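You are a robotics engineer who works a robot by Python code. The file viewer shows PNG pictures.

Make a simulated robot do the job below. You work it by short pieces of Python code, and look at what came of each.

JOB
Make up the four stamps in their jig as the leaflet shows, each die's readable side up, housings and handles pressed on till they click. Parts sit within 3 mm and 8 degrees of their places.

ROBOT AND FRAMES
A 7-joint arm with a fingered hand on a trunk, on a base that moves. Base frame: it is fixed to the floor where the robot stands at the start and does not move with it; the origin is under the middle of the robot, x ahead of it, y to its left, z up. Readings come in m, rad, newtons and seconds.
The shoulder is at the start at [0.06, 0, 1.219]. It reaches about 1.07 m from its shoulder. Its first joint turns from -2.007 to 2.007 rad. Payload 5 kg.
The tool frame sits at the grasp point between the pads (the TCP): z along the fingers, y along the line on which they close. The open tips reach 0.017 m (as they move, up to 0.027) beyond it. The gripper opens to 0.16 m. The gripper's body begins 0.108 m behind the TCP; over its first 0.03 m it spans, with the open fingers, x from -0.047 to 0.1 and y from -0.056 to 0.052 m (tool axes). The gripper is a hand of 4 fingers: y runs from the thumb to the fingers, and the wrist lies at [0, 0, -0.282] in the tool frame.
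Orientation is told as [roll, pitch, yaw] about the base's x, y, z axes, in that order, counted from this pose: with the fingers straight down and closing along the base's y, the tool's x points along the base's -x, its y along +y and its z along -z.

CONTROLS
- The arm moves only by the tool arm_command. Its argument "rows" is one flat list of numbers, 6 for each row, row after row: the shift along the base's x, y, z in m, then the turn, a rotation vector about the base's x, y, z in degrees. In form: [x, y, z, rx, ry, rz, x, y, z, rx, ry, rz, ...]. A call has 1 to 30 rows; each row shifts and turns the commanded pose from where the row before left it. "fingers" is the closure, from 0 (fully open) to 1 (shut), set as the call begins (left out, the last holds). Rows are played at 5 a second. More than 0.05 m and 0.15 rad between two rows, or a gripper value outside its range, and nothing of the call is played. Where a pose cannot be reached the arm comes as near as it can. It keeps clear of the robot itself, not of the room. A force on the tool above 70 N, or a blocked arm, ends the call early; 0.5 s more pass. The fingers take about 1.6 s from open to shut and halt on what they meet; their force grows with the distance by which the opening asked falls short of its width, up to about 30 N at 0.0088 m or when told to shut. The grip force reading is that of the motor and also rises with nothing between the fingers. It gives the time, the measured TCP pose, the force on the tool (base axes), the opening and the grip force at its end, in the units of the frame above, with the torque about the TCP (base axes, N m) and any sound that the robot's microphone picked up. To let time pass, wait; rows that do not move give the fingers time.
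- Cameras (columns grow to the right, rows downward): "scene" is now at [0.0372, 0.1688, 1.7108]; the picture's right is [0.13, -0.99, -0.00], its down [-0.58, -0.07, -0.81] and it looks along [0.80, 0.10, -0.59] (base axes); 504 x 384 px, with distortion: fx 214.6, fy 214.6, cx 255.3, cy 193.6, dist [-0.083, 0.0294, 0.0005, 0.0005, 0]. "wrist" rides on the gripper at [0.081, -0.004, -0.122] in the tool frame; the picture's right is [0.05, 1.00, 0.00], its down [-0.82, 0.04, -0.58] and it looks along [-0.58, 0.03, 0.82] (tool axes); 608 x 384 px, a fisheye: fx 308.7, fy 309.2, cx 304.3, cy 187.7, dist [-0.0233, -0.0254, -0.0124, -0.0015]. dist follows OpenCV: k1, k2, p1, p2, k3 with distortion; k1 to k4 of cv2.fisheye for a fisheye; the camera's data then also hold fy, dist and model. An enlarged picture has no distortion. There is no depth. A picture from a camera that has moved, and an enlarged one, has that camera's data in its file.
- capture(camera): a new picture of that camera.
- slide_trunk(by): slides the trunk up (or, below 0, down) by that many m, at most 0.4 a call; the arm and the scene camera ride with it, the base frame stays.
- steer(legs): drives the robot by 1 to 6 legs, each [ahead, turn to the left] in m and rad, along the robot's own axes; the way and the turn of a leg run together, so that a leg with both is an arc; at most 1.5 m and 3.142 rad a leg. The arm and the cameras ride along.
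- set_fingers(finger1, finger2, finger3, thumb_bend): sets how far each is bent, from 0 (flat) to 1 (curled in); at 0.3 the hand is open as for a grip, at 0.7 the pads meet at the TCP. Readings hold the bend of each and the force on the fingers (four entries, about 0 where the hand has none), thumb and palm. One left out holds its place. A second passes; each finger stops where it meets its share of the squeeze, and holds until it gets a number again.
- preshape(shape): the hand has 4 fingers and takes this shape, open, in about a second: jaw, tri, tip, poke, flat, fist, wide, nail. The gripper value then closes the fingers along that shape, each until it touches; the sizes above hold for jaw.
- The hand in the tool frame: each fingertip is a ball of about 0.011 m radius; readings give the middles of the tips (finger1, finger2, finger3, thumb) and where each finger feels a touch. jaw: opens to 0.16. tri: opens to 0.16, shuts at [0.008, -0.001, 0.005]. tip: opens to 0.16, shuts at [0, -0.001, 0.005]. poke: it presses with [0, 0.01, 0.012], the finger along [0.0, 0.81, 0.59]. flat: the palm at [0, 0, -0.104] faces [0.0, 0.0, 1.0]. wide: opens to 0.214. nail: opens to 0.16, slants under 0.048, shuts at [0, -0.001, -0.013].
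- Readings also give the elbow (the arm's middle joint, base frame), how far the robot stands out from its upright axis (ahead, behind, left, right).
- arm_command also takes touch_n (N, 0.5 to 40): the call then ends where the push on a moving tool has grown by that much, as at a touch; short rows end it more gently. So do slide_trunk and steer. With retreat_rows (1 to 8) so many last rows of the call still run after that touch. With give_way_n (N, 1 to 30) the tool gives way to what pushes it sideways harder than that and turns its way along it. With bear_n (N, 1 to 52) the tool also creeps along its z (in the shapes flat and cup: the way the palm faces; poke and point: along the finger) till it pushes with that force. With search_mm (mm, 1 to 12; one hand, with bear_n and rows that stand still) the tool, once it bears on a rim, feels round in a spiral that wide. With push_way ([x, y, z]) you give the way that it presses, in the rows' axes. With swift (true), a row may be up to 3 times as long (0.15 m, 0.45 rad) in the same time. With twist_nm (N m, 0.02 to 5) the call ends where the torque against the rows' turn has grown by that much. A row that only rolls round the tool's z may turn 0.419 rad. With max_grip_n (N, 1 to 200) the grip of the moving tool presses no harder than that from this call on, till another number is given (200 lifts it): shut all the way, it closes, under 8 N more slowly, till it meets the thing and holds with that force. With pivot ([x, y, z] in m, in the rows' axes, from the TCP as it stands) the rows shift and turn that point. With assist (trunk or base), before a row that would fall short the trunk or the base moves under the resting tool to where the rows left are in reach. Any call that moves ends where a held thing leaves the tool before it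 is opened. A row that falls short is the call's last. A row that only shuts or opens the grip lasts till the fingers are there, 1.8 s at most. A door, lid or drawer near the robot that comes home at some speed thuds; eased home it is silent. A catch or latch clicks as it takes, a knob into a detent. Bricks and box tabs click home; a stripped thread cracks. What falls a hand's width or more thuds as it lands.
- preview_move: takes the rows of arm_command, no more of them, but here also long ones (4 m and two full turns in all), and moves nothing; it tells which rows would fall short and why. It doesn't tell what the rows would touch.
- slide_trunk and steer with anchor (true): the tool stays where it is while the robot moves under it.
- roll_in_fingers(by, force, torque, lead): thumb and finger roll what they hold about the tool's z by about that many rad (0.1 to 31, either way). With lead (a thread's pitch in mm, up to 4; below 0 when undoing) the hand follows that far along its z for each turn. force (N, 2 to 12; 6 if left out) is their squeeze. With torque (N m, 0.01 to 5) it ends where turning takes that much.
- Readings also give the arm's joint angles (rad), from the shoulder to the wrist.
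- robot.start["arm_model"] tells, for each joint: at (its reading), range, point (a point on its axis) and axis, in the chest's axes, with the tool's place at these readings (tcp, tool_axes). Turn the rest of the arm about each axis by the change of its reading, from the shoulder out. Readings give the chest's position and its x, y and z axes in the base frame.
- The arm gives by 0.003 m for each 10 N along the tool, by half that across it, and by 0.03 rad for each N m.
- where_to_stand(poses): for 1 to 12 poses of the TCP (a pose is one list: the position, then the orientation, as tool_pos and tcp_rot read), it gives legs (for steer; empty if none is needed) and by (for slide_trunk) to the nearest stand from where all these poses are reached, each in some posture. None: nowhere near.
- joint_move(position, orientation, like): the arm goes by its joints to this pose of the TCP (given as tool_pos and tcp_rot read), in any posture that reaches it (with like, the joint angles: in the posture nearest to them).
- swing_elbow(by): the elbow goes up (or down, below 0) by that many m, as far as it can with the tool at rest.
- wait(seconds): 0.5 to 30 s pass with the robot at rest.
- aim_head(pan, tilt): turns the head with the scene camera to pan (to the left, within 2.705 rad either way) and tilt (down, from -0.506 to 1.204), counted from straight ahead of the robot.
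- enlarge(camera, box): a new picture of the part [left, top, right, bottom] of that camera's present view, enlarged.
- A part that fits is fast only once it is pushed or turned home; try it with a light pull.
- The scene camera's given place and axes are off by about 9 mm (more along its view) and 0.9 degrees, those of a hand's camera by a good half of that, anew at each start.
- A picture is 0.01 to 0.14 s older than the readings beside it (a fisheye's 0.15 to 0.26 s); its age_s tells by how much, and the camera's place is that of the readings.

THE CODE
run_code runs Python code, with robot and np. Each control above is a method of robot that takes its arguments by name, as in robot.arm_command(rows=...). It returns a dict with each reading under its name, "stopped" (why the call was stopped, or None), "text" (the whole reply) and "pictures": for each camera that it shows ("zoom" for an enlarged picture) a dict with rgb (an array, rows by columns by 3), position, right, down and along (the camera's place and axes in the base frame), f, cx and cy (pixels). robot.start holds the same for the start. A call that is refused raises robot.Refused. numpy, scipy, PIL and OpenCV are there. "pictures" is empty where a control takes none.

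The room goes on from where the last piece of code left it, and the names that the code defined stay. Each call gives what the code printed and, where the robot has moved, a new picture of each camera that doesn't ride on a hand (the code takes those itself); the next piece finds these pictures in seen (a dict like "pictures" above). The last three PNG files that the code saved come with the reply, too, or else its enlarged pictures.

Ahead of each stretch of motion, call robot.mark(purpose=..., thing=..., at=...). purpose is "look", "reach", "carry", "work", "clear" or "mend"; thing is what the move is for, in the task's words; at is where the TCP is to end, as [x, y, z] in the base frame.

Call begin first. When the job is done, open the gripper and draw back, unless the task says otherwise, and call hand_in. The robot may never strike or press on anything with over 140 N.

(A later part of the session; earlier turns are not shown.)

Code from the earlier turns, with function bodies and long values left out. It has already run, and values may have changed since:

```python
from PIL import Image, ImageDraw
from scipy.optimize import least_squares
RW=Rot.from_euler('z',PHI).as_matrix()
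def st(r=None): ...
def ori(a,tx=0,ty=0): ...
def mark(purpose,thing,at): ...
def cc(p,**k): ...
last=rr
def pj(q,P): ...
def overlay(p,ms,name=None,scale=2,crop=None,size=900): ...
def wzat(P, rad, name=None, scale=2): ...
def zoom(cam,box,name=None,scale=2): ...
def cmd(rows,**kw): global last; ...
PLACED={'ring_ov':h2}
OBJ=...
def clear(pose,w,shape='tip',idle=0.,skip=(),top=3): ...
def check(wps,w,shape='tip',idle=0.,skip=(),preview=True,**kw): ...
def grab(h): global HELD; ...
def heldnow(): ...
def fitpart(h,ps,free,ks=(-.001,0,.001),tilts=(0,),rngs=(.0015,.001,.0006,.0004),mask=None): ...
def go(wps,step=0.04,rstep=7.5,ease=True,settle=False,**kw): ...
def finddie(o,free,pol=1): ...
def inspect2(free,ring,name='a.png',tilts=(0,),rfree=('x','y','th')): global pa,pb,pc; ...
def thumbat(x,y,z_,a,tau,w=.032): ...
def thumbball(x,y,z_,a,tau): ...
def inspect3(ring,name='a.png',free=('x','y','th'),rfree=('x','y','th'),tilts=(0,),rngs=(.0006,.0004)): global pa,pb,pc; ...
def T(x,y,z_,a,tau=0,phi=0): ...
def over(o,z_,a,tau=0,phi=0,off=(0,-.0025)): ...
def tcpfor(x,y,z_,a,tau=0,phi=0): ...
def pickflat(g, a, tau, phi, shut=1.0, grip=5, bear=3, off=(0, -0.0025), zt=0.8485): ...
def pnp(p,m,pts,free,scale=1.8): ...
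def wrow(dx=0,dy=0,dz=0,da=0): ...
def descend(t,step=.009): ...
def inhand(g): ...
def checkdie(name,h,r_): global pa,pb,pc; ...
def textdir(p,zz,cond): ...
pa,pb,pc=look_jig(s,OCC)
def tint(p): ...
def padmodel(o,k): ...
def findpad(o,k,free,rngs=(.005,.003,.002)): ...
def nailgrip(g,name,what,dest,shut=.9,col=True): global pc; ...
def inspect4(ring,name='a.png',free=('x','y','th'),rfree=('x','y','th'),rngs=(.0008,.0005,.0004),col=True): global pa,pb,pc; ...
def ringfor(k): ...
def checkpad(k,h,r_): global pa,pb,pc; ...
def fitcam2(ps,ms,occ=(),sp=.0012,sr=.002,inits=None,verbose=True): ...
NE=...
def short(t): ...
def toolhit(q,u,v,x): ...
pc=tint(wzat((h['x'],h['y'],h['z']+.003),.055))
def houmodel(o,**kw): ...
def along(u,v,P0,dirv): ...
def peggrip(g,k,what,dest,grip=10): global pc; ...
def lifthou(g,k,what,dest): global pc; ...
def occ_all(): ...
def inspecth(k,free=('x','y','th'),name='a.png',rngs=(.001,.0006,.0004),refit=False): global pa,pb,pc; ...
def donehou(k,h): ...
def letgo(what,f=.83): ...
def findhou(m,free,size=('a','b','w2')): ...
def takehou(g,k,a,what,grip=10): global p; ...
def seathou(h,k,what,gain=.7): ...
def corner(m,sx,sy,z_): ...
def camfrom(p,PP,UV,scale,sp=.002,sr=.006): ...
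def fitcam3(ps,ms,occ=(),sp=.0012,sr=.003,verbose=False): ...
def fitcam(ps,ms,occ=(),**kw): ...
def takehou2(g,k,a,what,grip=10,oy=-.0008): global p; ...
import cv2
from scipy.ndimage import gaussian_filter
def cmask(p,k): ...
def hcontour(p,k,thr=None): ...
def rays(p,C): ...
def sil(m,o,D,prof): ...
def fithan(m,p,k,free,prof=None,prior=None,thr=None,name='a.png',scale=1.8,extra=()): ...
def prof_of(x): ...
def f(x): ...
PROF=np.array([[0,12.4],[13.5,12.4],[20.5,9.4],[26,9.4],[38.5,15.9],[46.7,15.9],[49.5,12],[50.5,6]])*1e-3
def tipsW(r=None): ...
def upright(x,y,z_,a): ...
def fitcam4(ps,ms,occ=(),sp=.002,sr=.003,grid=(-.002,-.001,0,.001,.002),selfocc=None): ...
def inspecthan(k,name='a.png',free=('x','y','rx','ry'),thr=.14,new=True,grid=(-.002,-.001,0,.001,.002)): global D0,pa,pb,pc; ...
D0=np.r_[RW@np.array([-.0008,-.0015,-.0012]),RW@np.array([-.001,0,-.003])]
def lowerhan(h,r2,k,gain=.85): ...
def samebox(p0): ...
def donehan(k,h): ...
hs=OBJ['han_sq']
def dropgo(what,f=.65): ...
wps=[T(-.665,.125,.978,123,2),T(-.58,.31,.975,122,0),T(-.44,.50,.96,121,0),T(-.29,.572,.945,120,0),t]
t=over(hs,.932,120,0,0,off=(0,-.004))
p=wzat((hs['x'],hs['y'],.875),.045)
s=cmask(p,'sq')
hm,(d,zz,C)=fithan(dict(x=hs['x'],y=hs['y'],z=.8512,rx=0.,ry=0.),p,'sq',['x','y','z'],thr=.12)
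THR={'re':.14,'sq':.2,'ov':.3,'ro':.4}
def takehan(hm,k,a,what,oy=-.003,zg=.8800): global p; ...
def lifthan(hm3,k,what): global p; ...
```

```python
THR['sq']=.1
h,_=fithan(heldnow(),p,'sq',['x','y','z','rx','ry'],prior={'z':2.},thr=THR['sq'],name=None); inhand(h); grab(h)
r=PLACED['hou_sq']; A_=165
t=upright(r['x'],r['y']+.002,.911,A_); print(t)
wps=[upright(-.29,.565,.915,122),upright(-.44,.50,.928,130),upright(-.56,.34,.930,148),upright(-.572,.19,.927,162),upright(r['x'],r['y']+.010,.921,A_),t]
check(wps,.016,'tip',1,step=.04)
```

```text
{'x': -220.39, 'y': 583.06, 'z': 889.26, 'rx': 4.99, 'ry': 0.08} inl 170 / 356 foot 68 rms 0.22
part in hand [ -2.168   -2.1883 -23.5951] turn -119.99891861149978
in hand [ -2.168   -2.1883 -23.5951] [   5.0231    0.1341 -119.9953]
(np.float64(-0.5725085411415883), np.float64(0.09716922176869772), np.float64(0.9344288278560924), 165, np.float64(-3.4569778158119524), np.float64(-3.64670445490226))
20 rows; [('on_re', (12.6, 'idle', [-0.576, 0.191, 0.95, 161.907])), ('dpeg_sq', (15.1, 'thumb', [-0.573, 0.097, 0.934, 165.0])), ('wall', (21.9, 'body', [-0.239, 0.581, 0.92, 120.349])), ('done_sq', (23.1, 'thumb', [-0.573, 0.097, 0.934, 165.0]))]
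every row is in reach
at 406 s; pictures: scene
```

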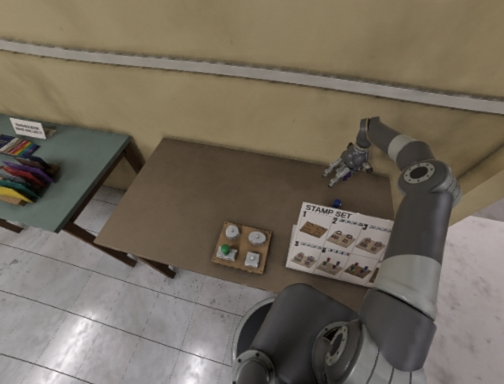

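```python
from scipy.ndimage import map_coordinates
def silpts(m,p,prof):
    q=cc(p); an=np.linspace(0,2*np.pi,90,endpoint=False); M=np.zeros((p['rgb'].shape[0]*4,p['rgb'].shape[1]*4),np.uint8); Rm=ori(0,m.get('rx',0),m.get('ry',0))
    cs=[(pj(q,Rm.apply(np.c_[r_*np.cos(an),r_*np.sin(an),z_+0*an])+[m['x'],m['y'],m['z']])+.5)*4-.5 for z_,r_ in prof]
    for a,b in zip(cs[:-1],cs[1:]): cv2.fillConvexPoly(M,cv2.convexHull(np.round(np.r_[a,b]).astype(np.int32)),1)
    c=max(cv2.findContours(M,cv2.RETR_EXTERNAL,cv2.CHAIN_APPROX_NONE)[0],key=len)[:,0].astype(float)
    tg=np.roll(c,-16,0)-np.roll(c,16,0); n=np.c_[tg[:,1],-tg[:,0]]; n/=np.linalg.norm(n,axis=1)[:,None]
    if ((c-c.mean(0))*n).sum()<0: n=-n
    return (c[::10]+.5)/4-.5,n[::10]
def refhan(m,p,free,prior=None,gripped=True,name='a.png',scale=1.8,rngs=(4,2.5,2),extra=()):
    I=gaussian_filter(np.sqrt(p['rgb'].astype(float)),(.7,.7,0)); sc={'x':1e-3,'y':1e-3,'z':1e-3,'rx':1.,'ry':1.}; prior=prior or {}; x0=np.array([m.get(f,0)/sc[f] for f in free]); x=x0.copy()
    mm=lambda x:dict(m,**{f:float(v*sc[f]) for f,v in zip(free,x)})
    for rg in rngs:
        c,n=silpts(mm(x),p,PROF); o,D=rays(p,c); zz=sil(mm(x),o,D,PROF)[1]
        if gripped: kp=((zz<.009)&(n[:,1]<.1))|((zz>.04)&(n[:,1]>.25)); c,n=c[kp],n[kp]
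        s_=np.arange(-rg-3,rg+3.01,.25); P=c[:,None]+s_[None,:,None]*n[:,None]
        V=np.stack([map_coordinates(I[...,j],[P[...,1],P[...,0]],order=1) for j in range(3)],-1)
        dc=V[:,-6:].mean(1)-V[:,:6].mean(1); w=np.linalg.norm(dc,axis=1); S=(V*(dc/w[:,None])[:,None]).sum(-1)
        G=(S[:,8:]-S[:,:-8])[:,8:-8]; ss=s_[12:-12]; C=c+ss[G.argmax(1)][:,None]*n; ok=(w>.7)&(G.argmax(1)>0)&(G.argmax(1)<len(ss)-1); C=C[ok]
        o,D=rays(p,C)
        def f(x):
            d=sil(mm(x),o,D,PROF)[0]*1e3
            return np.r_[np.sign(d)*np.sqrt(np.log1p((d/.2)**2))*.5,[(x[i]-x0[i])/prior[f_] for i,f_ in enumerate(free) if f_ in prior]]
        x=least_squares(f,x,max_nfev=30).x
    m2=mm(x); d,zz=sil(m2,o,D,PROF); good=abs(d)<.0003
    print('ref',{f:round(m2[f]/sc[f],2) for f in free},'inl',good.sum(),'/',len(d),'foot',(good&(zz<.014)).sum(),'rms',(np.sqrt((d[good]**2).mean())*1e3).round(2))
    if name:
        im=cv2.resize(p['rgb'],None,fx=scale,fy=scale,interpolation=cv2.INTER_CUBIC).copy()
        for u,v in (silpts(m2,p,PROF)[0]+.5)*scale: cv2.circle(im,(int(u),int(v)),1,(0,255,255),-1)
        for (u,v),g0 in zip((C+.5)*scale,good):
            if not g0: cv2.circle(im,(int(u),int(v)),1,(255,0,255),-1)
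        an=np.linspace(0,2*np.pi,48,endpoint=False)
        for c in extra:
            for u,v in (pj(cc(p),np.c_[c[0]+c[3]*np.cos(an),c[1]+c[3]*np.sin(an),c[2]+0*an])+.5)*scale: cv2.circle(im,(int(u),int(v)),1,(255,128,0),-1)
        Image.fromarray(im).save(name)
    return m2
THR['sq']=.17
h=dict(h,x=-.22108,y=.58439,z=.8853,rx=2.76,ry=-1.8)
h=refhan(h,p,['x','y','z','rx','ry'],prior={'z':2.}); inhand(h); grab(h)
print('green check'); g1=refhan(PLACED['han_re'],pc,['x','y','z','rx','ry'],prior={'z':2.},name=None)
```

```text
ref {'x': -221.2, 'y': 584.79, 'z': 884.04, 'rx': 1.18, 'ry': -3.18} inl 156 / 157 foot 68 rms 0.11
part in hand [ -0.2568  -2.3536 -28.8203] turn -119.99891861149978
in hand [ -0.2568  -2.3536 -28.8203] [   1.2161   -3.1276 -120.0336]
green check
ref {'x': -675.39, 'y': 97.9, 'z': 892.21, 'rx': -0.75, 'ry': -0.18} inl 112 / 122 foot 55 rms 0.11
at 406 s; pictures: a.png
```

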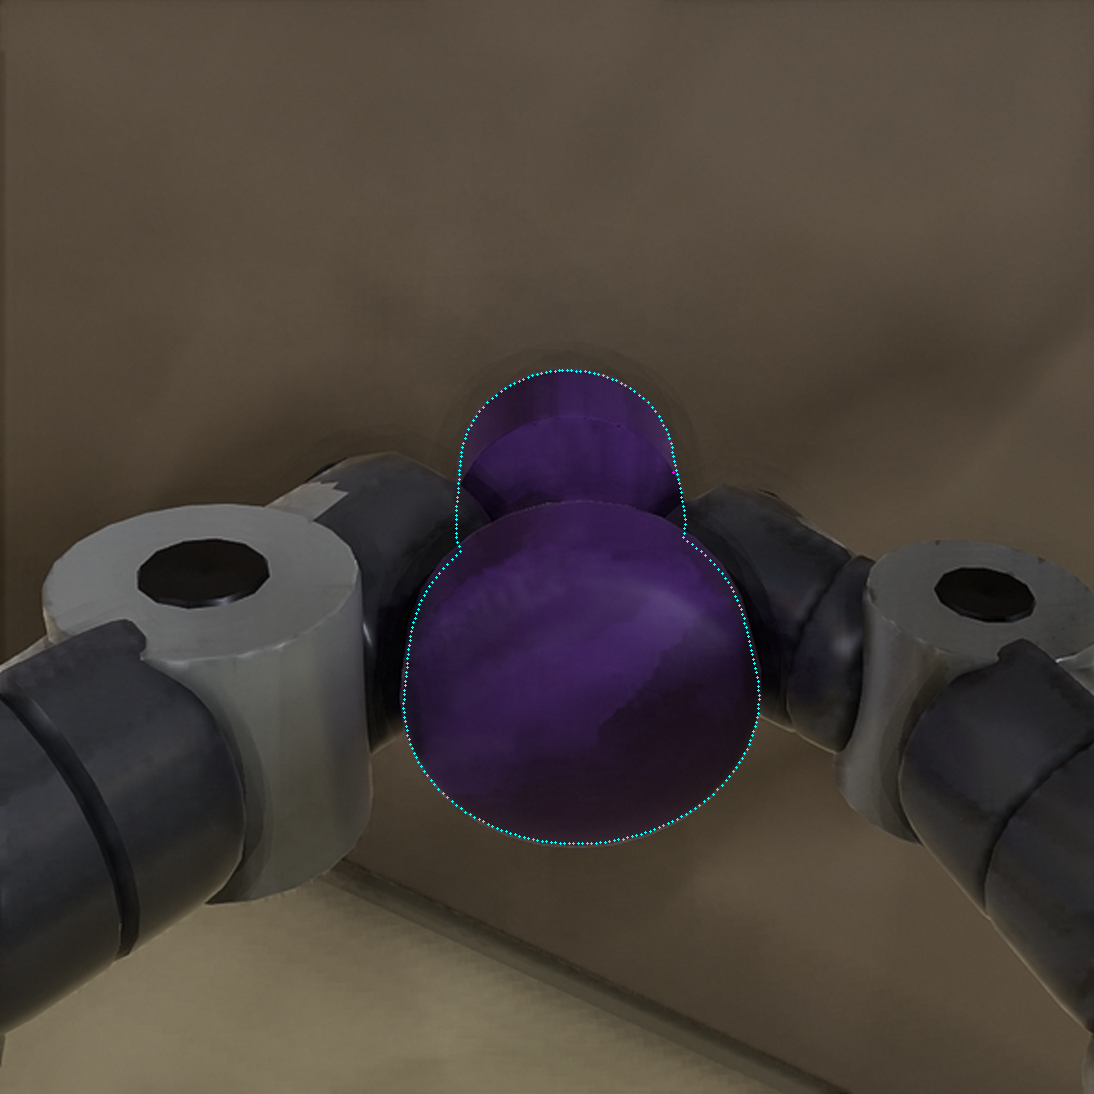

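```python
PROF[:,1]-=.00008
h=refhan(dict(h,z=.8854),p,['x','y','rx','ry'],name=None); inhand(h); grab(h)
def inspecthan(k,name='a.png',free=('x','y','rx','ry'),new=True,grid=(-.002,-.001,0,.001,.002)):
    global pa,pb,pc,D0
    hn=heldnow(); r=PLACED['hou_'+k]; n=NE[['sq','re','ov','ro'].index(k)]
    occ=[dict(kind='e',x=hn['x'],y=hn['y'],z=hn['z'],th=0,a=.028,b=0,h=.03,rx=hn['rx'],ry=hn['ry']),dict(kind='e',x=hn['x'],y=hn['y'],z=hn['z']+.03,th=0,a=.036,b=0,h=.022,rx=0.,ry=0.)]
    occ+=[dict(v,rx=0.,ry=0.) for q_,v in OBJ.items() if q_.startswith('on_')]
    if new: pb=wzat((r['x'],r['y'],.89),.10); pc=wzat((hn['x'],hn['y'],hn['z']+.010),.055)
    D0=fitcam4([pc,pb],NE+[PLACED['hou_'+q_] for q_ in ('sq','re','ov','ro')],occ,selfocc=occ_all(),grid=grid).copy(); hn=heldnow()
    r2=fitpart(r,[pc],['x','y']+(['th'] if k!='ro' else []),ks=(0,),rngs=(.0008,.0006,.0004)); overlay(pc,[r2,n],'b.png',scale=1.8)
    print('held',{k_:round(float(hn[k_])*1e3,2) for k_ in 'xyz'})
    h=refhan(hn,pc,list(free),prior={'z':1.},name=name,rngs=(6,4,2.5,2),extra=[(r2['x'],r2['y'],.904,r['w2']/2)])
    print('offset to peg mm',round((r2['x']-h['x'])*1e3,2),round((r2['y']-h['y'])*1e3,2)); return h,r2
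t=upright(r['x'],r['y']+.002,.911,A_); print(t)
wps=[upright(-.29,.565,.915,122),upright(-.44,.50,.93,130),upright(-.555,.34,.938,148),upright(-.568,.19,.936,163),upright(r['x'],r['y']+.012,.925,A_),t]
check(wps,.016,'tip',1,step=.04)
go(wps,step=.04,settle=True)
D0=np.r_[RW@np.array([0,-.002,-.0008]),RW@np.array([-.001,0,-.004])]
h,r2=inspecthan('sq')
```

```text
ref {'x': -220.93, 'y': 584.3, 'rx': 2.0, 'ry': -2.63} inl 157 / 161 foot 67 rms 0.12
part in hand [ -0.8188  -2.3382 -27.4574] turn -119.99891861149978
in hand [ -0.8188  -2.3382 -27.4574] [   2.0313   -2.5735 -120.0463]
(np.float64(-0.5695619964730255), np.float64(0.0968185324326763), np.float64(0.9385380155451202), 165, np.float64(-3.255508977070633), np.float64(0.384737891038091))
20 rows; [('dpeg_sq', (18.4, 'thumb', [-0.57, 0.097, 0.939, 165.0])), ('wall', (23.4, 'body', [-0.223, 0.584, 0.913, 119.999])), ('on_re', (26.5, 'idle', [-0.569, 0.187, 0.963, 163.027])), ('done_sq', (26.9, 'thumb', [-0.57, 0.097, 0.939, 165.0]))]
every row is in reach
t 410.7 | p [-0.5693  0.097   0.9391] e [0.6 0.4 1.3] rpy [  3.2   0.4 165. ] F [ 0.2 -1.1 -1.1] w 0.0153 grip 16.1
   tips [-0.0004, 0.0166, 0.0059] [-0.0002, -0.0193, 0.0028] idle [0.0301, 0.0953, 0.0039] ff [0.1, 14.0, 0.0, 0.0, 14.0, 0.0] q [-0.239, 0.848, 0.942, 2.34, -1.419, 0.764, -1.244] elbow [-0.31  0.16  1.52] chest z 1.2816
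   >> mean force: [0.47, -0.36, -0.64]
   >> touch: [-, [0.0008, 0.0098, 0.0045], -, [0.0014, -0.0099, 0.0045]]
cam dv mm [ 0.69 -2.52  1.26] mrad [1.3 1.  1.1] 397
{'x': -568.39, 'y': 95.26, 'z': 877.07, 'th': 89.41, 'rx': -0.51, 'ry': -0.35} scores [50]
held {'x': -567.45, 'y': 95.01, 'z': 912.79}
ref {'x': -567.47, 'y': 95.1, 'rx': 0.09, 'ry': -0.73} inl 143 / 147 foot 62 rms 0.14
offset to peg mm -0.93 0.16
at 411 s; pictures: scene, b.png, a.png
```

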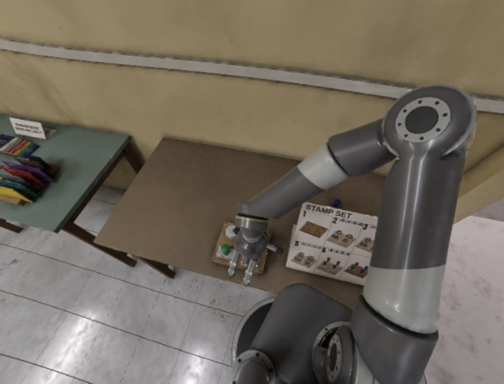

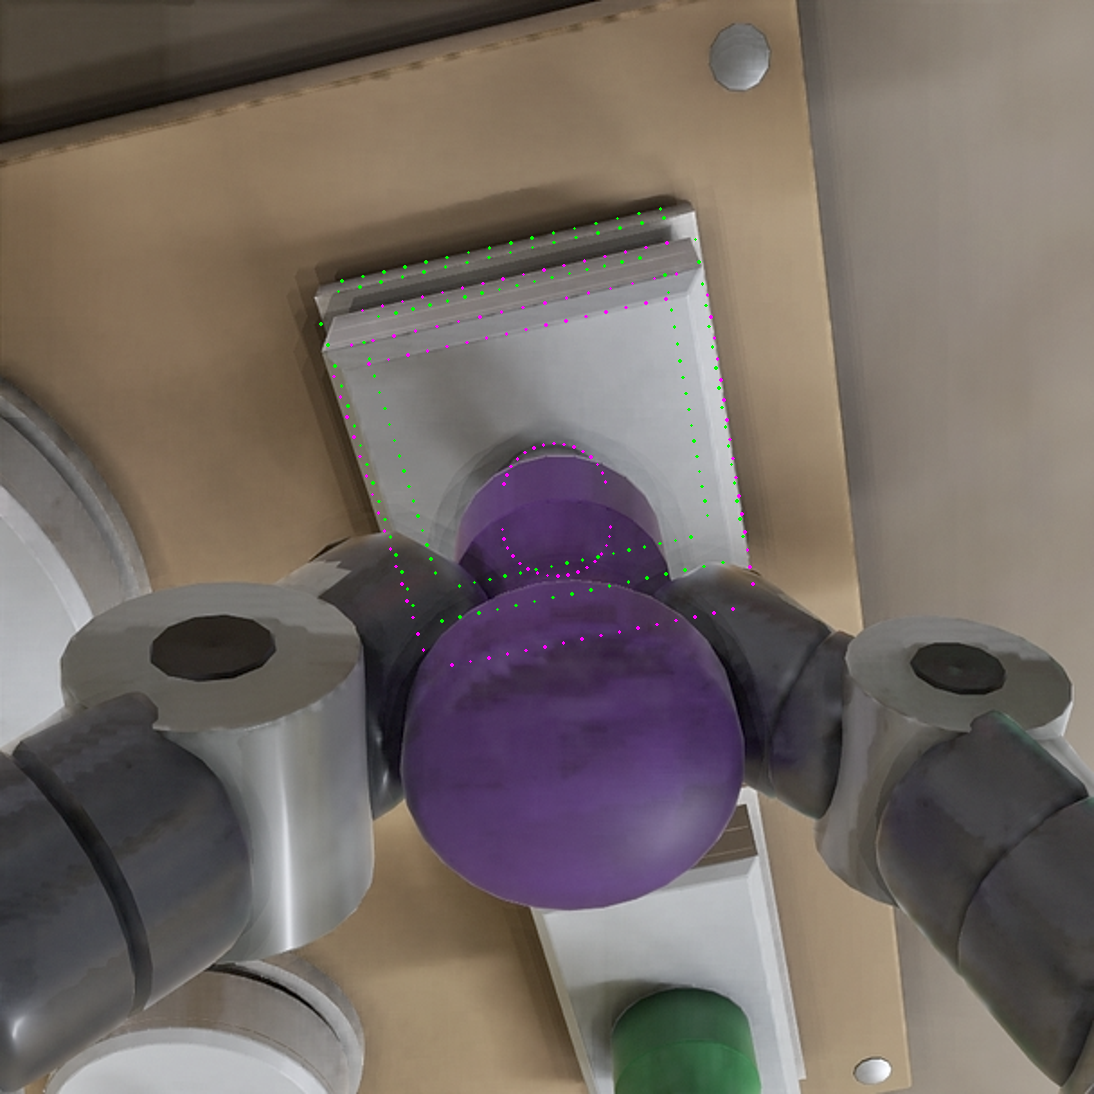

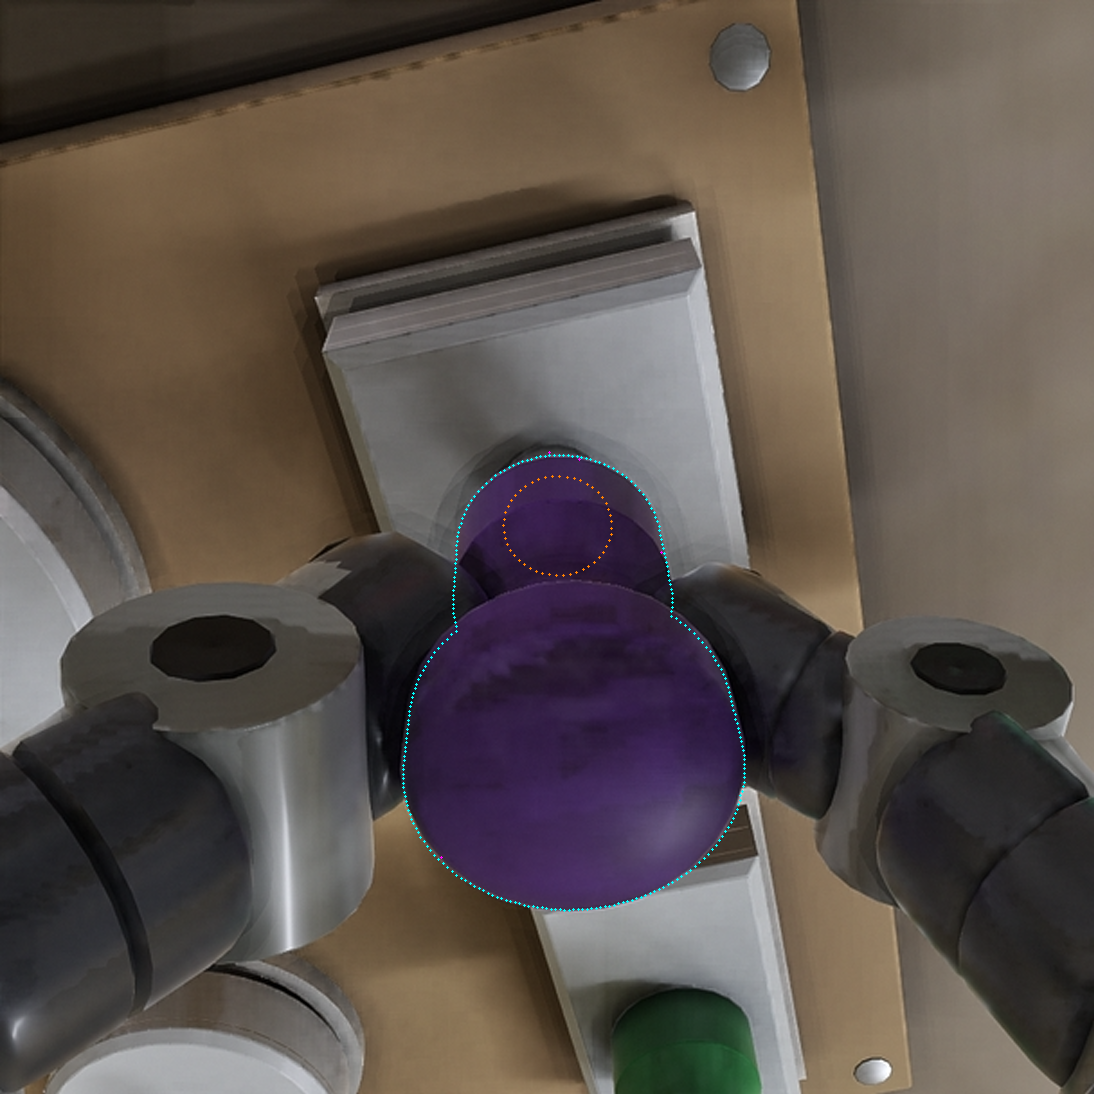

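```python
def pushhan(h,d,k,what):
    r=PLACED['hou_'+k]; grab(h); mark('work',what,(r['x'],r['y'],.921))
    n=int((h['z']-.905-.002)/.003)+1
    cmd([wrow(d[0],d[1],-.002)]+[wrow(dz=-.003)]*max(n-1,0)+[wrow(dz=-.0015)]*15,touch_n=6)
    snap='snap' in last['text']
    h,r2=inspecthan(k,grid=(-.001,0,.001)); return h,r2,snap
h,r2,snap=pushhan(h,(-.0005,.0002),'sq','purple handle'); print(snap)
```

```text
in hand [ -0.7745  -2.4241 -27.4523] [   1.4597   -3.1407 -120.0629]
t 414.2 | p [-0.5702  0.0973  0.92  ] e [-0.9  0.4  8.4] rpy [  3.2   0.4 165. ] F [0.3 0.4 2.5] w 0.0152 grip 16.5
   tips [-0.0004, 0.0166, 0.0059] [-0.0002, -0.0193, 0.0028] idle [0.0301, 0.0953, 0.0039] ff [0.0, 14.1, 0.0, 0.0, 14.7, 0.0] q [-0.274, 0.894, 0.897, 2.325, -1.484, 0.747, -1.194] elbow [-0.32  0.17  1.51] chest z 1.2812
   >> touch: [-, [0.0008, 0.0094, 0.0058], -, [0.001, -0.0107, 0.0041]]
   >> heard: snap
   >> stopped in row 15: the force on the tool changed by as much as was asked; the commanded pose now lies on the row's line, as far along as the tool got
cam dv mm [ 0.47 -1.89  0.59] mrad [-0.7  1.5  1. ] 405
{'x': -568.37, 'y': 95.23, 'z': 877.07, 'th': 89.34, 'rx': -0.51, 'ry': -0.35} scores [46]
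held {'x': -568.58, 'y': 96.0, 'z': 893.05}
ref {'x': -568.31, 'y': 95.83, 'rx': -0.18, 'ry': -2.02} inl 128 / 138 foot 55 rms 0.12
offset to peg mm -0.06 -0.6
True
at 414 s; pictures: scene, b.png, a.png
```

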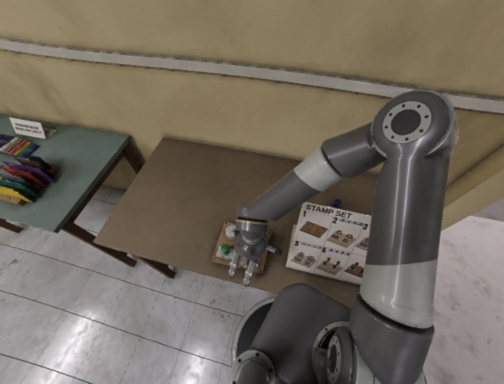

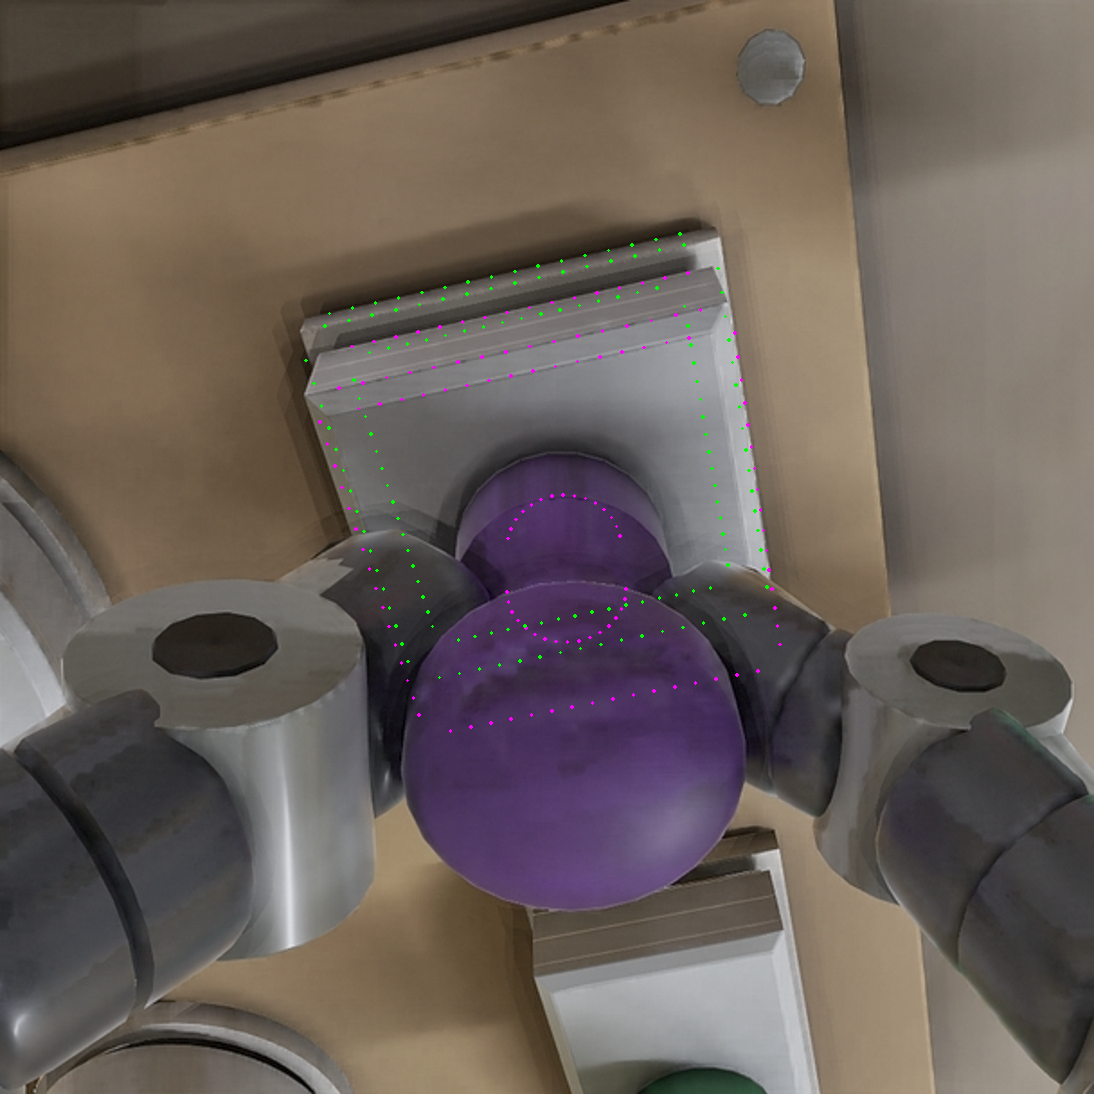

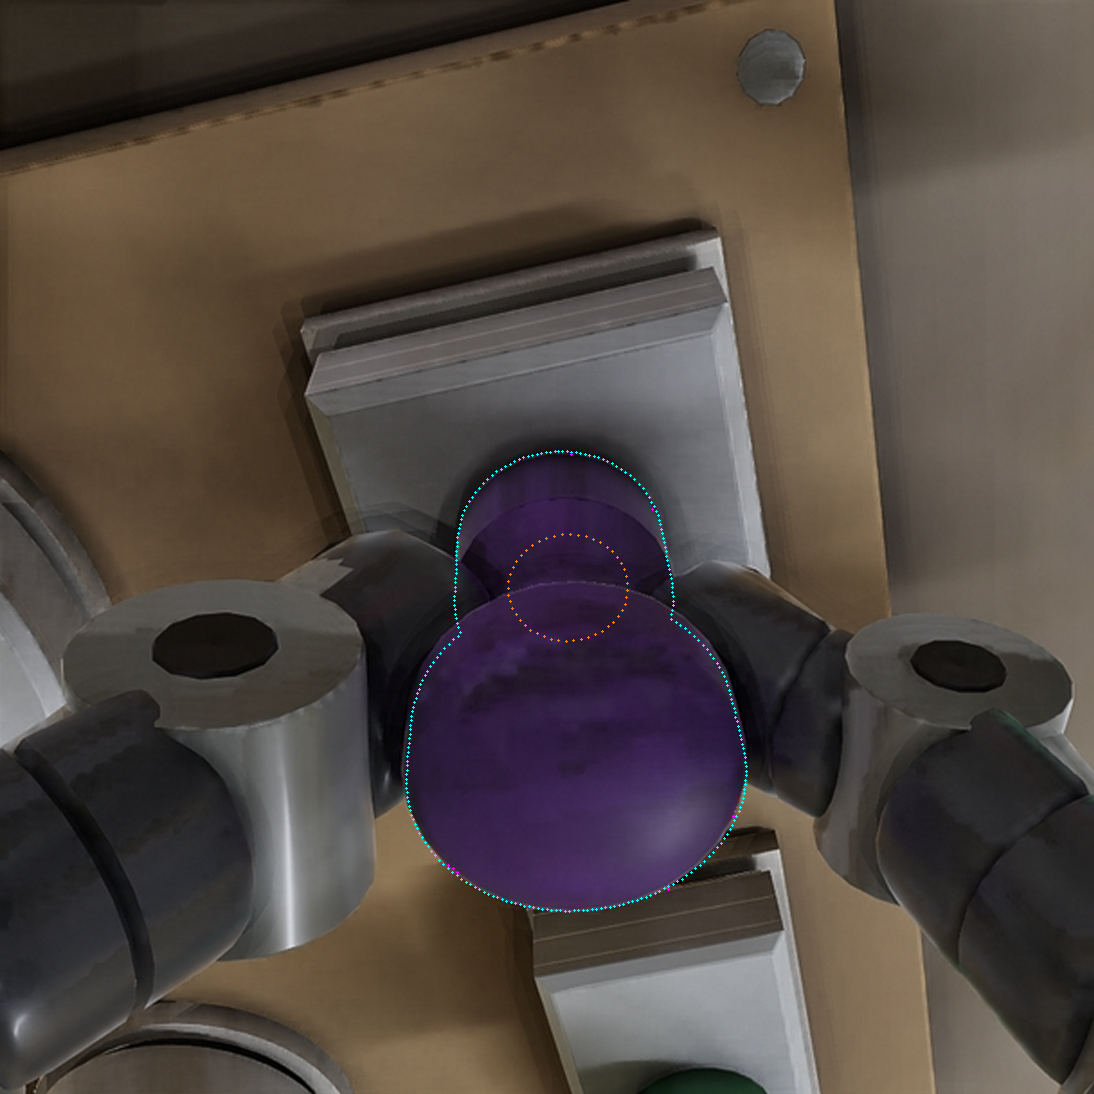

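```python
donehan('sq',h)
hb=OBJ['han_ov']
for a in (70,90,110): print(a,clear(T(hb['x'],hb['y'],.8805,a,0),.055,'tip',0,('han_ov',),3))
r=PLACED['hou_ov']
for a in (20,35,50,65,80): print(a,clear(T(r['x'],r['y'],.92,a,3.5),.055,'tip',0,('dpeg_ov','done_ov','ring_ov','nest_ov','jig'),3),clear(T(r['x'],r['y'],.92,a,3.5),.016,'tip',1,('dpeg_ov','done_ov','ring_ov','nest_ov','jig'),2))
dropgo('purple handle')
t=over(hb,.932,90,0,0,off=(0,-.003))
wps=[T(-.572,.125,.978,163,2),T(-.575,.28,.978,140,0),T(-.49,.41,.965,110,0),T(-.33,.435,.952,92,0),t]
check(wps,.056,'tip',0,step=.045)
```

```text
70 [(88.5, 'leaf', 'cam'), (171.2, 'wall', 'body'), (242.3, 'jig', 'idle')]
90 [(83.6, 'leaf', 'cam'), (167.4, 'wall', 'body'), (208.0, 'jig', 'idle')]
110 [(66.2, 'leaf', 'idle'), (171.2, 'wall', 'body'), (191.9, 'jig', 'idle')]
20 [(9.6, 'on_sq', 'thumb'), (24.3, 'done_sq', 'thumb'), (32.5, 'ring_sq', 'thumb')] [(16.4, 'on_sq', 'thumb'), (39.9, 'done_sq', 'thumb')]
35 [(22.3, 'on_sq', 'thumb'), (28.6, 'done_sq', 'thumb'), (36.2, 'ring_sq', 'thumb')] [(26.5, 'on_sq', 'thumb'), (39.7, 'done_ro', 'idle')]
50 [(35.0, 'done_sq', 'thumb'), (37.1, 'on_sq', 'thumb'), (42.3, 'ring_sq', 'thumb')] [(22.6, 'done_ro', 'idle'), (29.3, 'dpeg_ro', 'idle')]
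65 [(33.4, 'dpeg_ro', 'idle'), (38.6, 'done_ro', 'idle'), (43.7, 'done_sq', 'thumb')] [(9.6, 'dpeg_ro', 'idle'), (19.6, 'done_ro', 'idle')]
80 [(30.1, 'dpeg_ro', 'idle'), (37.4, 'done_ro', 'finger'), (45.2, 'ring_ro', 'finger')] [(9.9, 'dpeg_ro', 'idle'), (19.6, 'done_ro', 'idle')]
t 416.9 | p [-0.5702  0.0976  0.9598] e [-0.1  1.3  0.3] rpy [  3.2   0.4 165.1] F [-0.2 -0.7  1. ] w 0.0559 grip 0.0
   tips [0.0006, 0.0379, 0.0061] [0.0003, -0.0405, 0.0038] idle [0.0299, 0.1249, -0.015] ff [0.0, 0.0, 0.0, 0.0, 0.0, 0.0] q [-0.201, 0.817, 1.002, 2.342, -1.361, 0.799, -1.306] elbow [-0.3   0.15  1.53] chest z 1.2812
16 rows; [('on_sq', (10.5, 'finger', [-0.571, 0.105, 0.966, 164.555])), ('han_ov', (18.8, 'thumb', [-0.267, 0.433, 0.935, 90.055])), ('on_re', (38.5, 'idle', [-0.574, 0.207, 0.978, 152.371])), ('done_sq', (49.5, 'thumb', [-0.57, 0.098, 0.96, 165.04]))]
every row is in reach
at 417 s; pictures: scene
```

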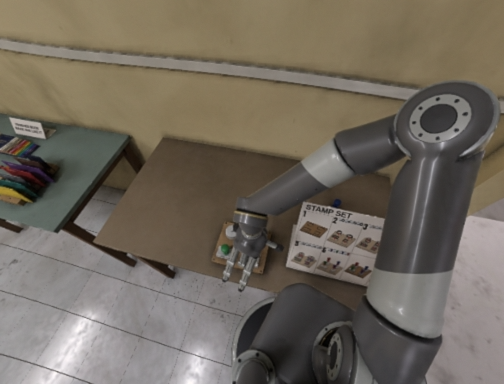

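```python
t=over(hb,.932,82,0,0,off=(0,-.003))
wps=[T(-.571,.115,.982,164,2),T(-.575,.28,.98,138,0),T(-.49,.41,.967,106,0),T(-.33,.435,.953,85,0),t]
check(wps,.056,'tip',0,step=.045)
mark('reach','blue handle',(t[0],t[1],.88))
go(wps,step=.045,settle=True)
p=wzat((hb['x'],hb['y'],.875),.045); s=cmask(p,'ov'); print(np.percentile(s,[5,50,80,90,97]))
hm,(d,zz,C)=fithan(dict(x=hb['x'],y=hb['y'],z=.8512,rx=0.,ry=0.),p,'ov',['x','y','z'],thr=.3)
```

```text
17 rows; [('on_sq', (11.6, 'finger', [-0.57, 0.098, 0.96, 165.04])), ('han_ov', (18.9, 'thumb', [-0.266, 0.433, 0.935, 82.161])), ('on_re', (41.5, 'idle', [-0.574, 0.208, 0.981, 151.071])), ('done_sq', (49.5, 'thumb', [-0.57, 0.098, 0.96, 165.04]))]
every row is in reach
t 420.8 | p [-0.2561  0.432   0.9312] e [ 1.1  0.  -1.6] rpy [ 0. -0. 82.] F [ 0.5  0.2 -0.3] w 0.0559 grip 0.0
   tips [0.0006, 0.0379, 0.0061] [0.0003, -0.0405, 0.0038] idle [0.0299, 0.1249, -0.015] ff [0.1, 0.0, 0.1, 0.0, 0.0, 0.0] q [0.272, 1.002, 0.702, 1.656, -1.098, 0.948, -1.178] elbow [-0.13  0.15  1.46] chest z 1.2813
   >> mean force: [0.19, 0.15, 0.1]
[-0.3792 -0.3424 -0.2663  0.887   1.1142]
{'x': -253.05, 'y': 433.98, 'z': 850.04} inl 237 / 241 foot 77 rms 0.11
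at 421 s; pictures: scene, a.png
```

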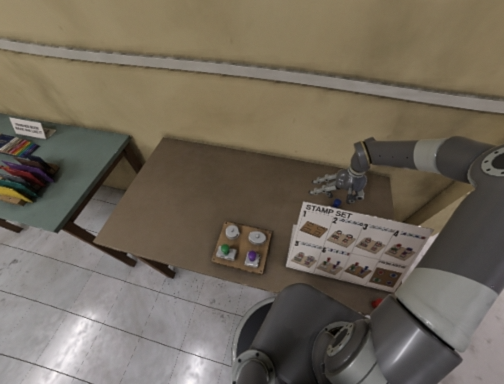

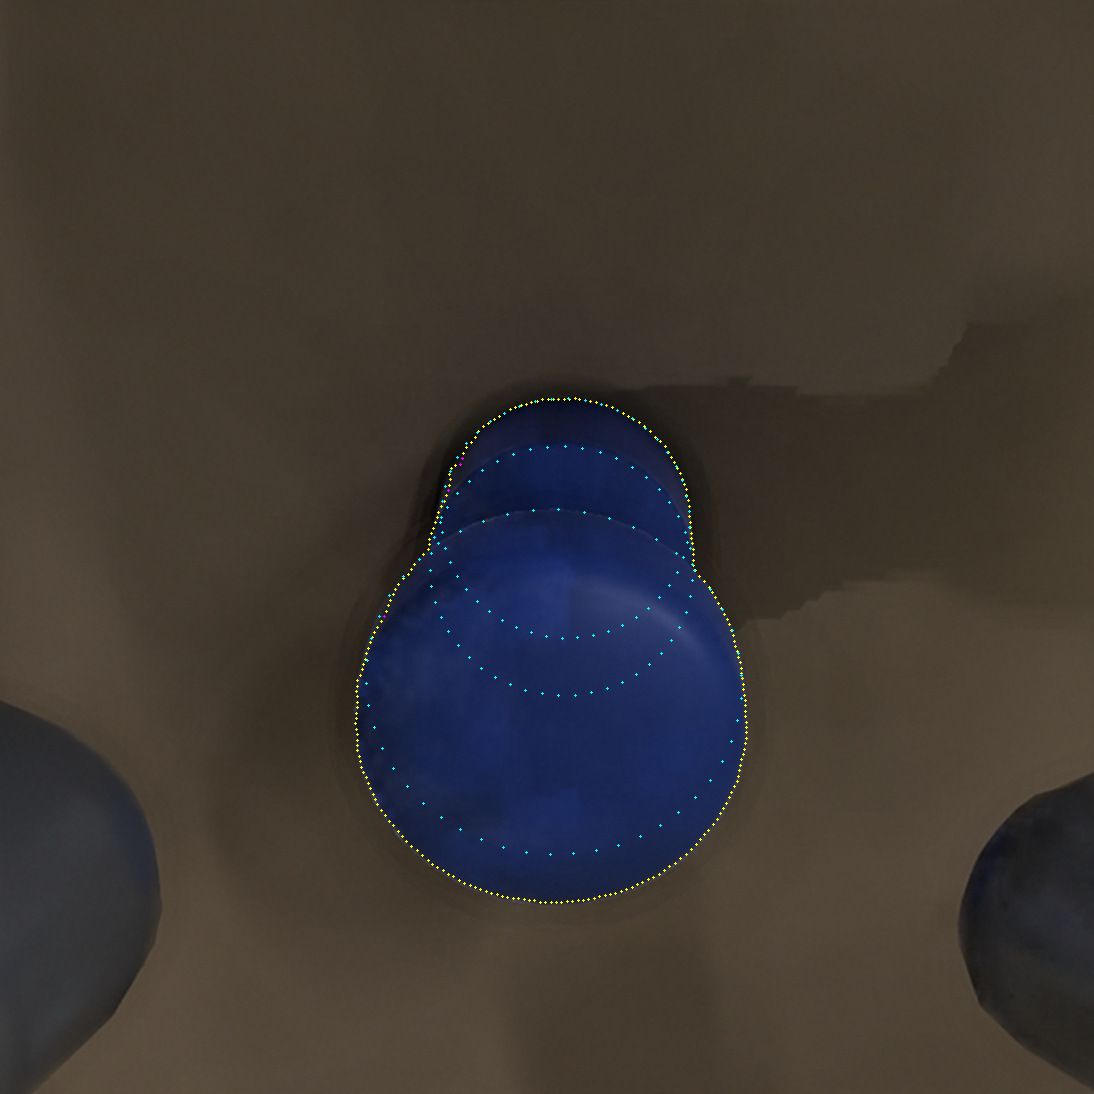

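```python
zr=zoom([350,280,410,326]) if True else None
try:
    Image.fromarray(zr['rgb']).save('c.png')
except Exception as e: print(e)
zr2=zoom([200,200,420,330])
h=takehan(hm,'ov',82,'blue handle',oy=-.002)
if h:
    h2=refhan(h,p,['x','y','z','rx','ry'],prior={'z':2.}); inhand(h2)
```

```text
Traceback (most recent call last):
  File "code240", line 2, in <module>
    zr=zoom([350,280,410,326]) if True else None
       ~~~~^^^^^^^^^^^^^^^^^^^
TypeError: zoom() missing 1 required positional argument: 'box'
at 421 s; pictures: none, as the robot has not moved
```

```python
zr=zoom('scene',[350,280,410,326]); Image.fromarray(zr['rgb']).save('c.png')
zr2=zoom('scene',[200,180,420,347])
h=takehan(hm,'ov',82,'blue handle',oy=-.002)
if h:
    h2=refhan(h,p,['x','y','z','rx','ry'],prior={'z':2.}); inhand(h2)
```

```text
t 422.5 | p [-0.2551  0.4338  0.8804] e [-0.2 -1.4  1. ] rpy [ 0. -0. 82.] F [-0.2 -0.2 -0.2] w 0.0436 grip 0.1
   tips [0.0, 0.0325, 0.0075] [-0.0007, -0.035, 0.0037] idle [0.0299, 0.1249, -0.015] ff [0.0, 0.1, 0.0, 0.0, 0.0, 0.0] q [0.234, 1.091, 0.646, 1.62, -1.127, 0.876, -1.131] elbow [-0.13  0.17  1.43] chest z 1.2813
   >> mean force: [-0.07, 0.05, -0.13]
{'x': -252.05, 'y': 433.67, 'z': 850.72} inl 213 / 228 foot 69 rms 0.15
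part in hand [  0.2861  -3.0516 -29.6285] turn -82.0020750426049
t 424.6 | p [-0.2545  0.4339  0.8801] e [-1.  -0.1 -1.1] rpy [ 0. -0. 82.] F [ 0.4  0.3 -0.6] w 0.0138 grip 7.5
   tips [0.0, 0.0175, 0.0072] [0.0002, -0.0204, 0.0035] idle [0.0299, 0.1057, -0.001] ff [0.0, 7.0, 0.0, 0.0, 6.9, 0.1] q [0.234, 1.091, 0.646, 1.618, -1.127, 0.878, -1.134] elbow [-0.14  0.17  1.43] chest z 1.2813
   >> mean force: [0.02, 0.04, -0.11]
   >> touch: [-, [-0.0003, 0.0094, 0.0059], -, [0.0002, -0.0099, 0.0035]]
{'x': -251.69, 'y': 433.5, 'z': 851.44, 'rx': -0.43, 'ry': -4.54} inl 163 / 247 foot 61 rms 0.18
part in hand [ -0.0211  -2.8349 -28.6288] turn -82.00373727855026
in hand [ -0.0211  -2.8349 -28.6288] [ -0.4733  -4.5384 -81.9833]
t 426.2 | p [-0.2542  0.434   0.9133] e [1.4 0.7 1.1] rpy [ 0.  -0.1 82. ] F [ 0.  -0.7  0.3] w 0.0138 grip 15.8
   tips [0.0003, 0.0165, 0.0057] [0.0002, -0.0204, 0.0035] idle [0.0297, 0.0948, 0.0041] ff [0.1, 14.2, 0.0, 0.0, 14.2, 0.0] q [0.253, 1.03, 0.674, 1.641, -1.096, 0.918, -1.169] elbow [-0.14  0.16  1.45] chest z 1.2813
   >> touch: [-, [-0.0001, 0.0089, 0.0058], -, [-0.0003, -0.0098, 0.0036]]
{'x': -251.2, 'y': 433.32, 'z': 886.07, 'rx': 0.57, 'ry': -4.34} inl 183 / 247 foot 61 rms 0.17
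part in hand [ -0.3348  -3.0626 -27.2534] turn -82.00522714753541
in hand [ -0.3348  -3.0626 -27.2534] [  0.4958  -4.3334 -82.0211]
ref {'x': -251.05, 'y': 433.8, 'z': 884.42, 'rx': -1.47, 'ry': -4.24} inl 157 / 157 foot 70 rms 0.11
part in hand [  0.1531  -3.138  -28.9051] turn -82.00522714753541
at 426 s; pictures: scene, c.png, a.png
```

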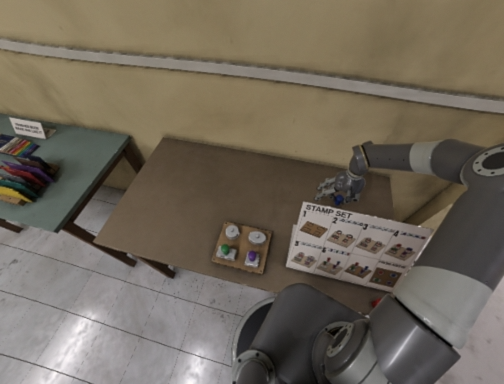

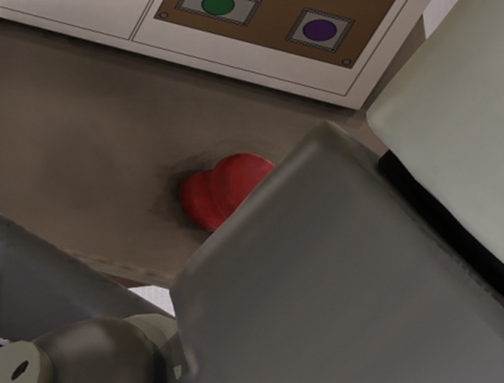

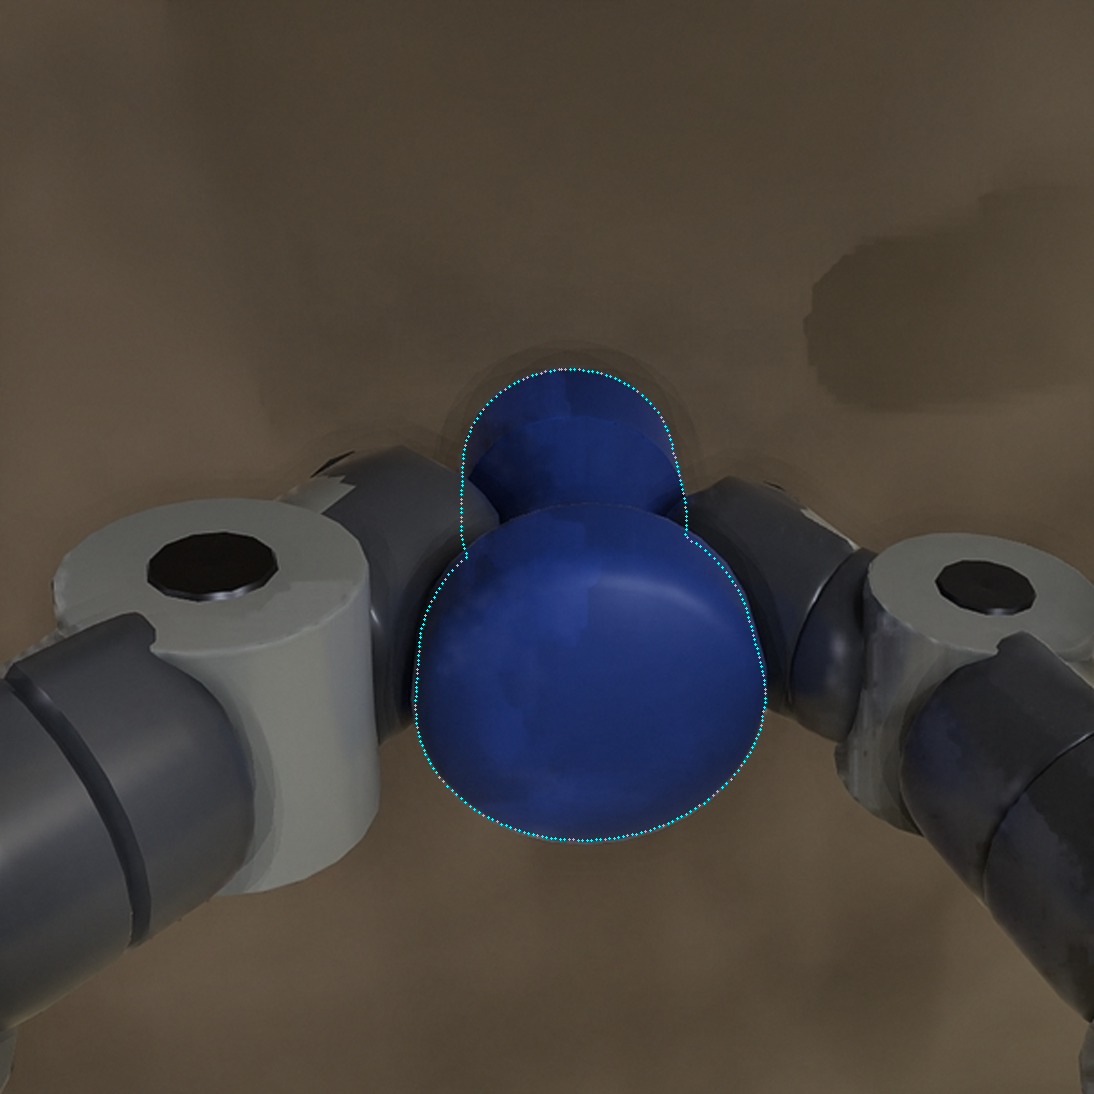

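```python
h=refhan(dict(h,z=.8857),p,['x','y','rx','ry'],name=None); inhand(h); grab(h)
r=PLACED['hou_ov']; A_=45
t=upright(r['x']+.0005,r['y']+.002,.911,A_); print(t)
wps=[upright(-.32,.43,.912,78),upright(-.48,.40,.925,62),upright(-.565,.29,.925,49),upright(r['x'],r['y']+.014,.921,A_),t]
check(wps,.016,'tip',1,step=.04)
```

```text
ref {'x': -251.14, 'y': 433.39, 'rx': -0.17, 'ry': -4.35} inl 156 / 157 foot 69 rms 0.11
part in hand [ -0.2576  -3.1103 -27.6272] turn -82.00522714753541
in hand [ -0.2576  -3.1103 -27.6272] [ -0.2528  -4.3379 -81.9927]
(np.float64(-0.569966714881255), np.float64(0.19119548279990273), np.float64(0.9387811096320797), 45, np.float64(2.8122213102381877), np.float64(3.312424625522899))
15 rows; [('dpeg_ov', (17.3, 'thumb', [-0.57, 0.191, 0.939, 45.0])), ('done_ov', (26.7, 'thumb', [-0.57, 0.191, 0.939, 45.0])), ('ring_ov', (37.2, 'thumb', [-0.57, 0.191, 0.939, 45.0])), ('on_sq', (42.5, 'thumb', [-0.57, 0.191, 0.939, 45.0]))]
every row is in reach
at 426 s; pictures: scene
```

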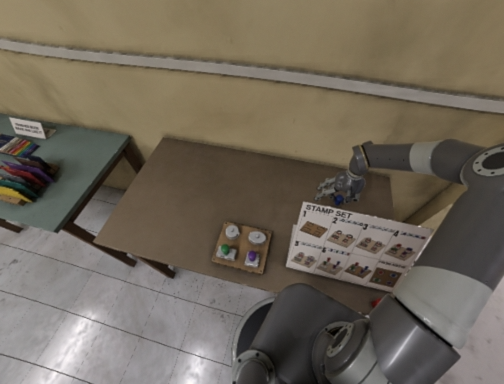

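```python
go(wps,step=.04,settle=True)
D0=np.r_[RW@np.array([0,-.0015,-.0003]),RW@np.array([-.001,0,-.001])]
h,r2=inspecthan('ov')
overlay(pb,NE+[PLACED['hou_'+q_] for q_ in ('sq','re','ov','ro')],'c.png',scale=1.8)
```

```text
t 429.7 | p [-0.5703  0.1907  0.939 ] e [-0.8 -1.1  0.5] rpy [ 4.3  0.4 45. ] F [0.4 0.  0.3] w 0.0138 grip 16.2
   tips [0.0003, 0.0165, 0.0057] [0.0002, -0.0204, 0.0035] idle [0.0297, 0.0948, 0.0041] ff [0.1, 14.0, 0.0, 0.0, 14.2, 0.1] q [-0.438, 0.691, 0.586, 2.22, -1.087, 0.478, 0.593] elbow [-0.36  0.12  1.56] chest z 1.2806
   >> mean force: [-0.03, -0.04, -0.31]
   >> touch: [-, [0.0006, 0.0094, 0.0066], -, [0.0001, -0.01, 0.0037]]
cam dv mm [-0.51 -0.33 -0.45] mrad [-1.1  0.6 -0.8] 360
{'x': -570.09, 'y': 188.21, 'z': 875.92, 'th': -0.38, 'rx': -0.03, 'ry': 0.0} scores [64]
held {'x': -570.42, 'y': 189.33, 'z': 910.77}
ref {'x': -570.37, 'y': 189.36, 'rx': -0.36, 'ry': 0.14} inl 145 / 149 foot 66 rms 0.13
offset to peg mm 0.28 -1.14
at 430 s; pictures: scene, b.png, a.png, c.png
```

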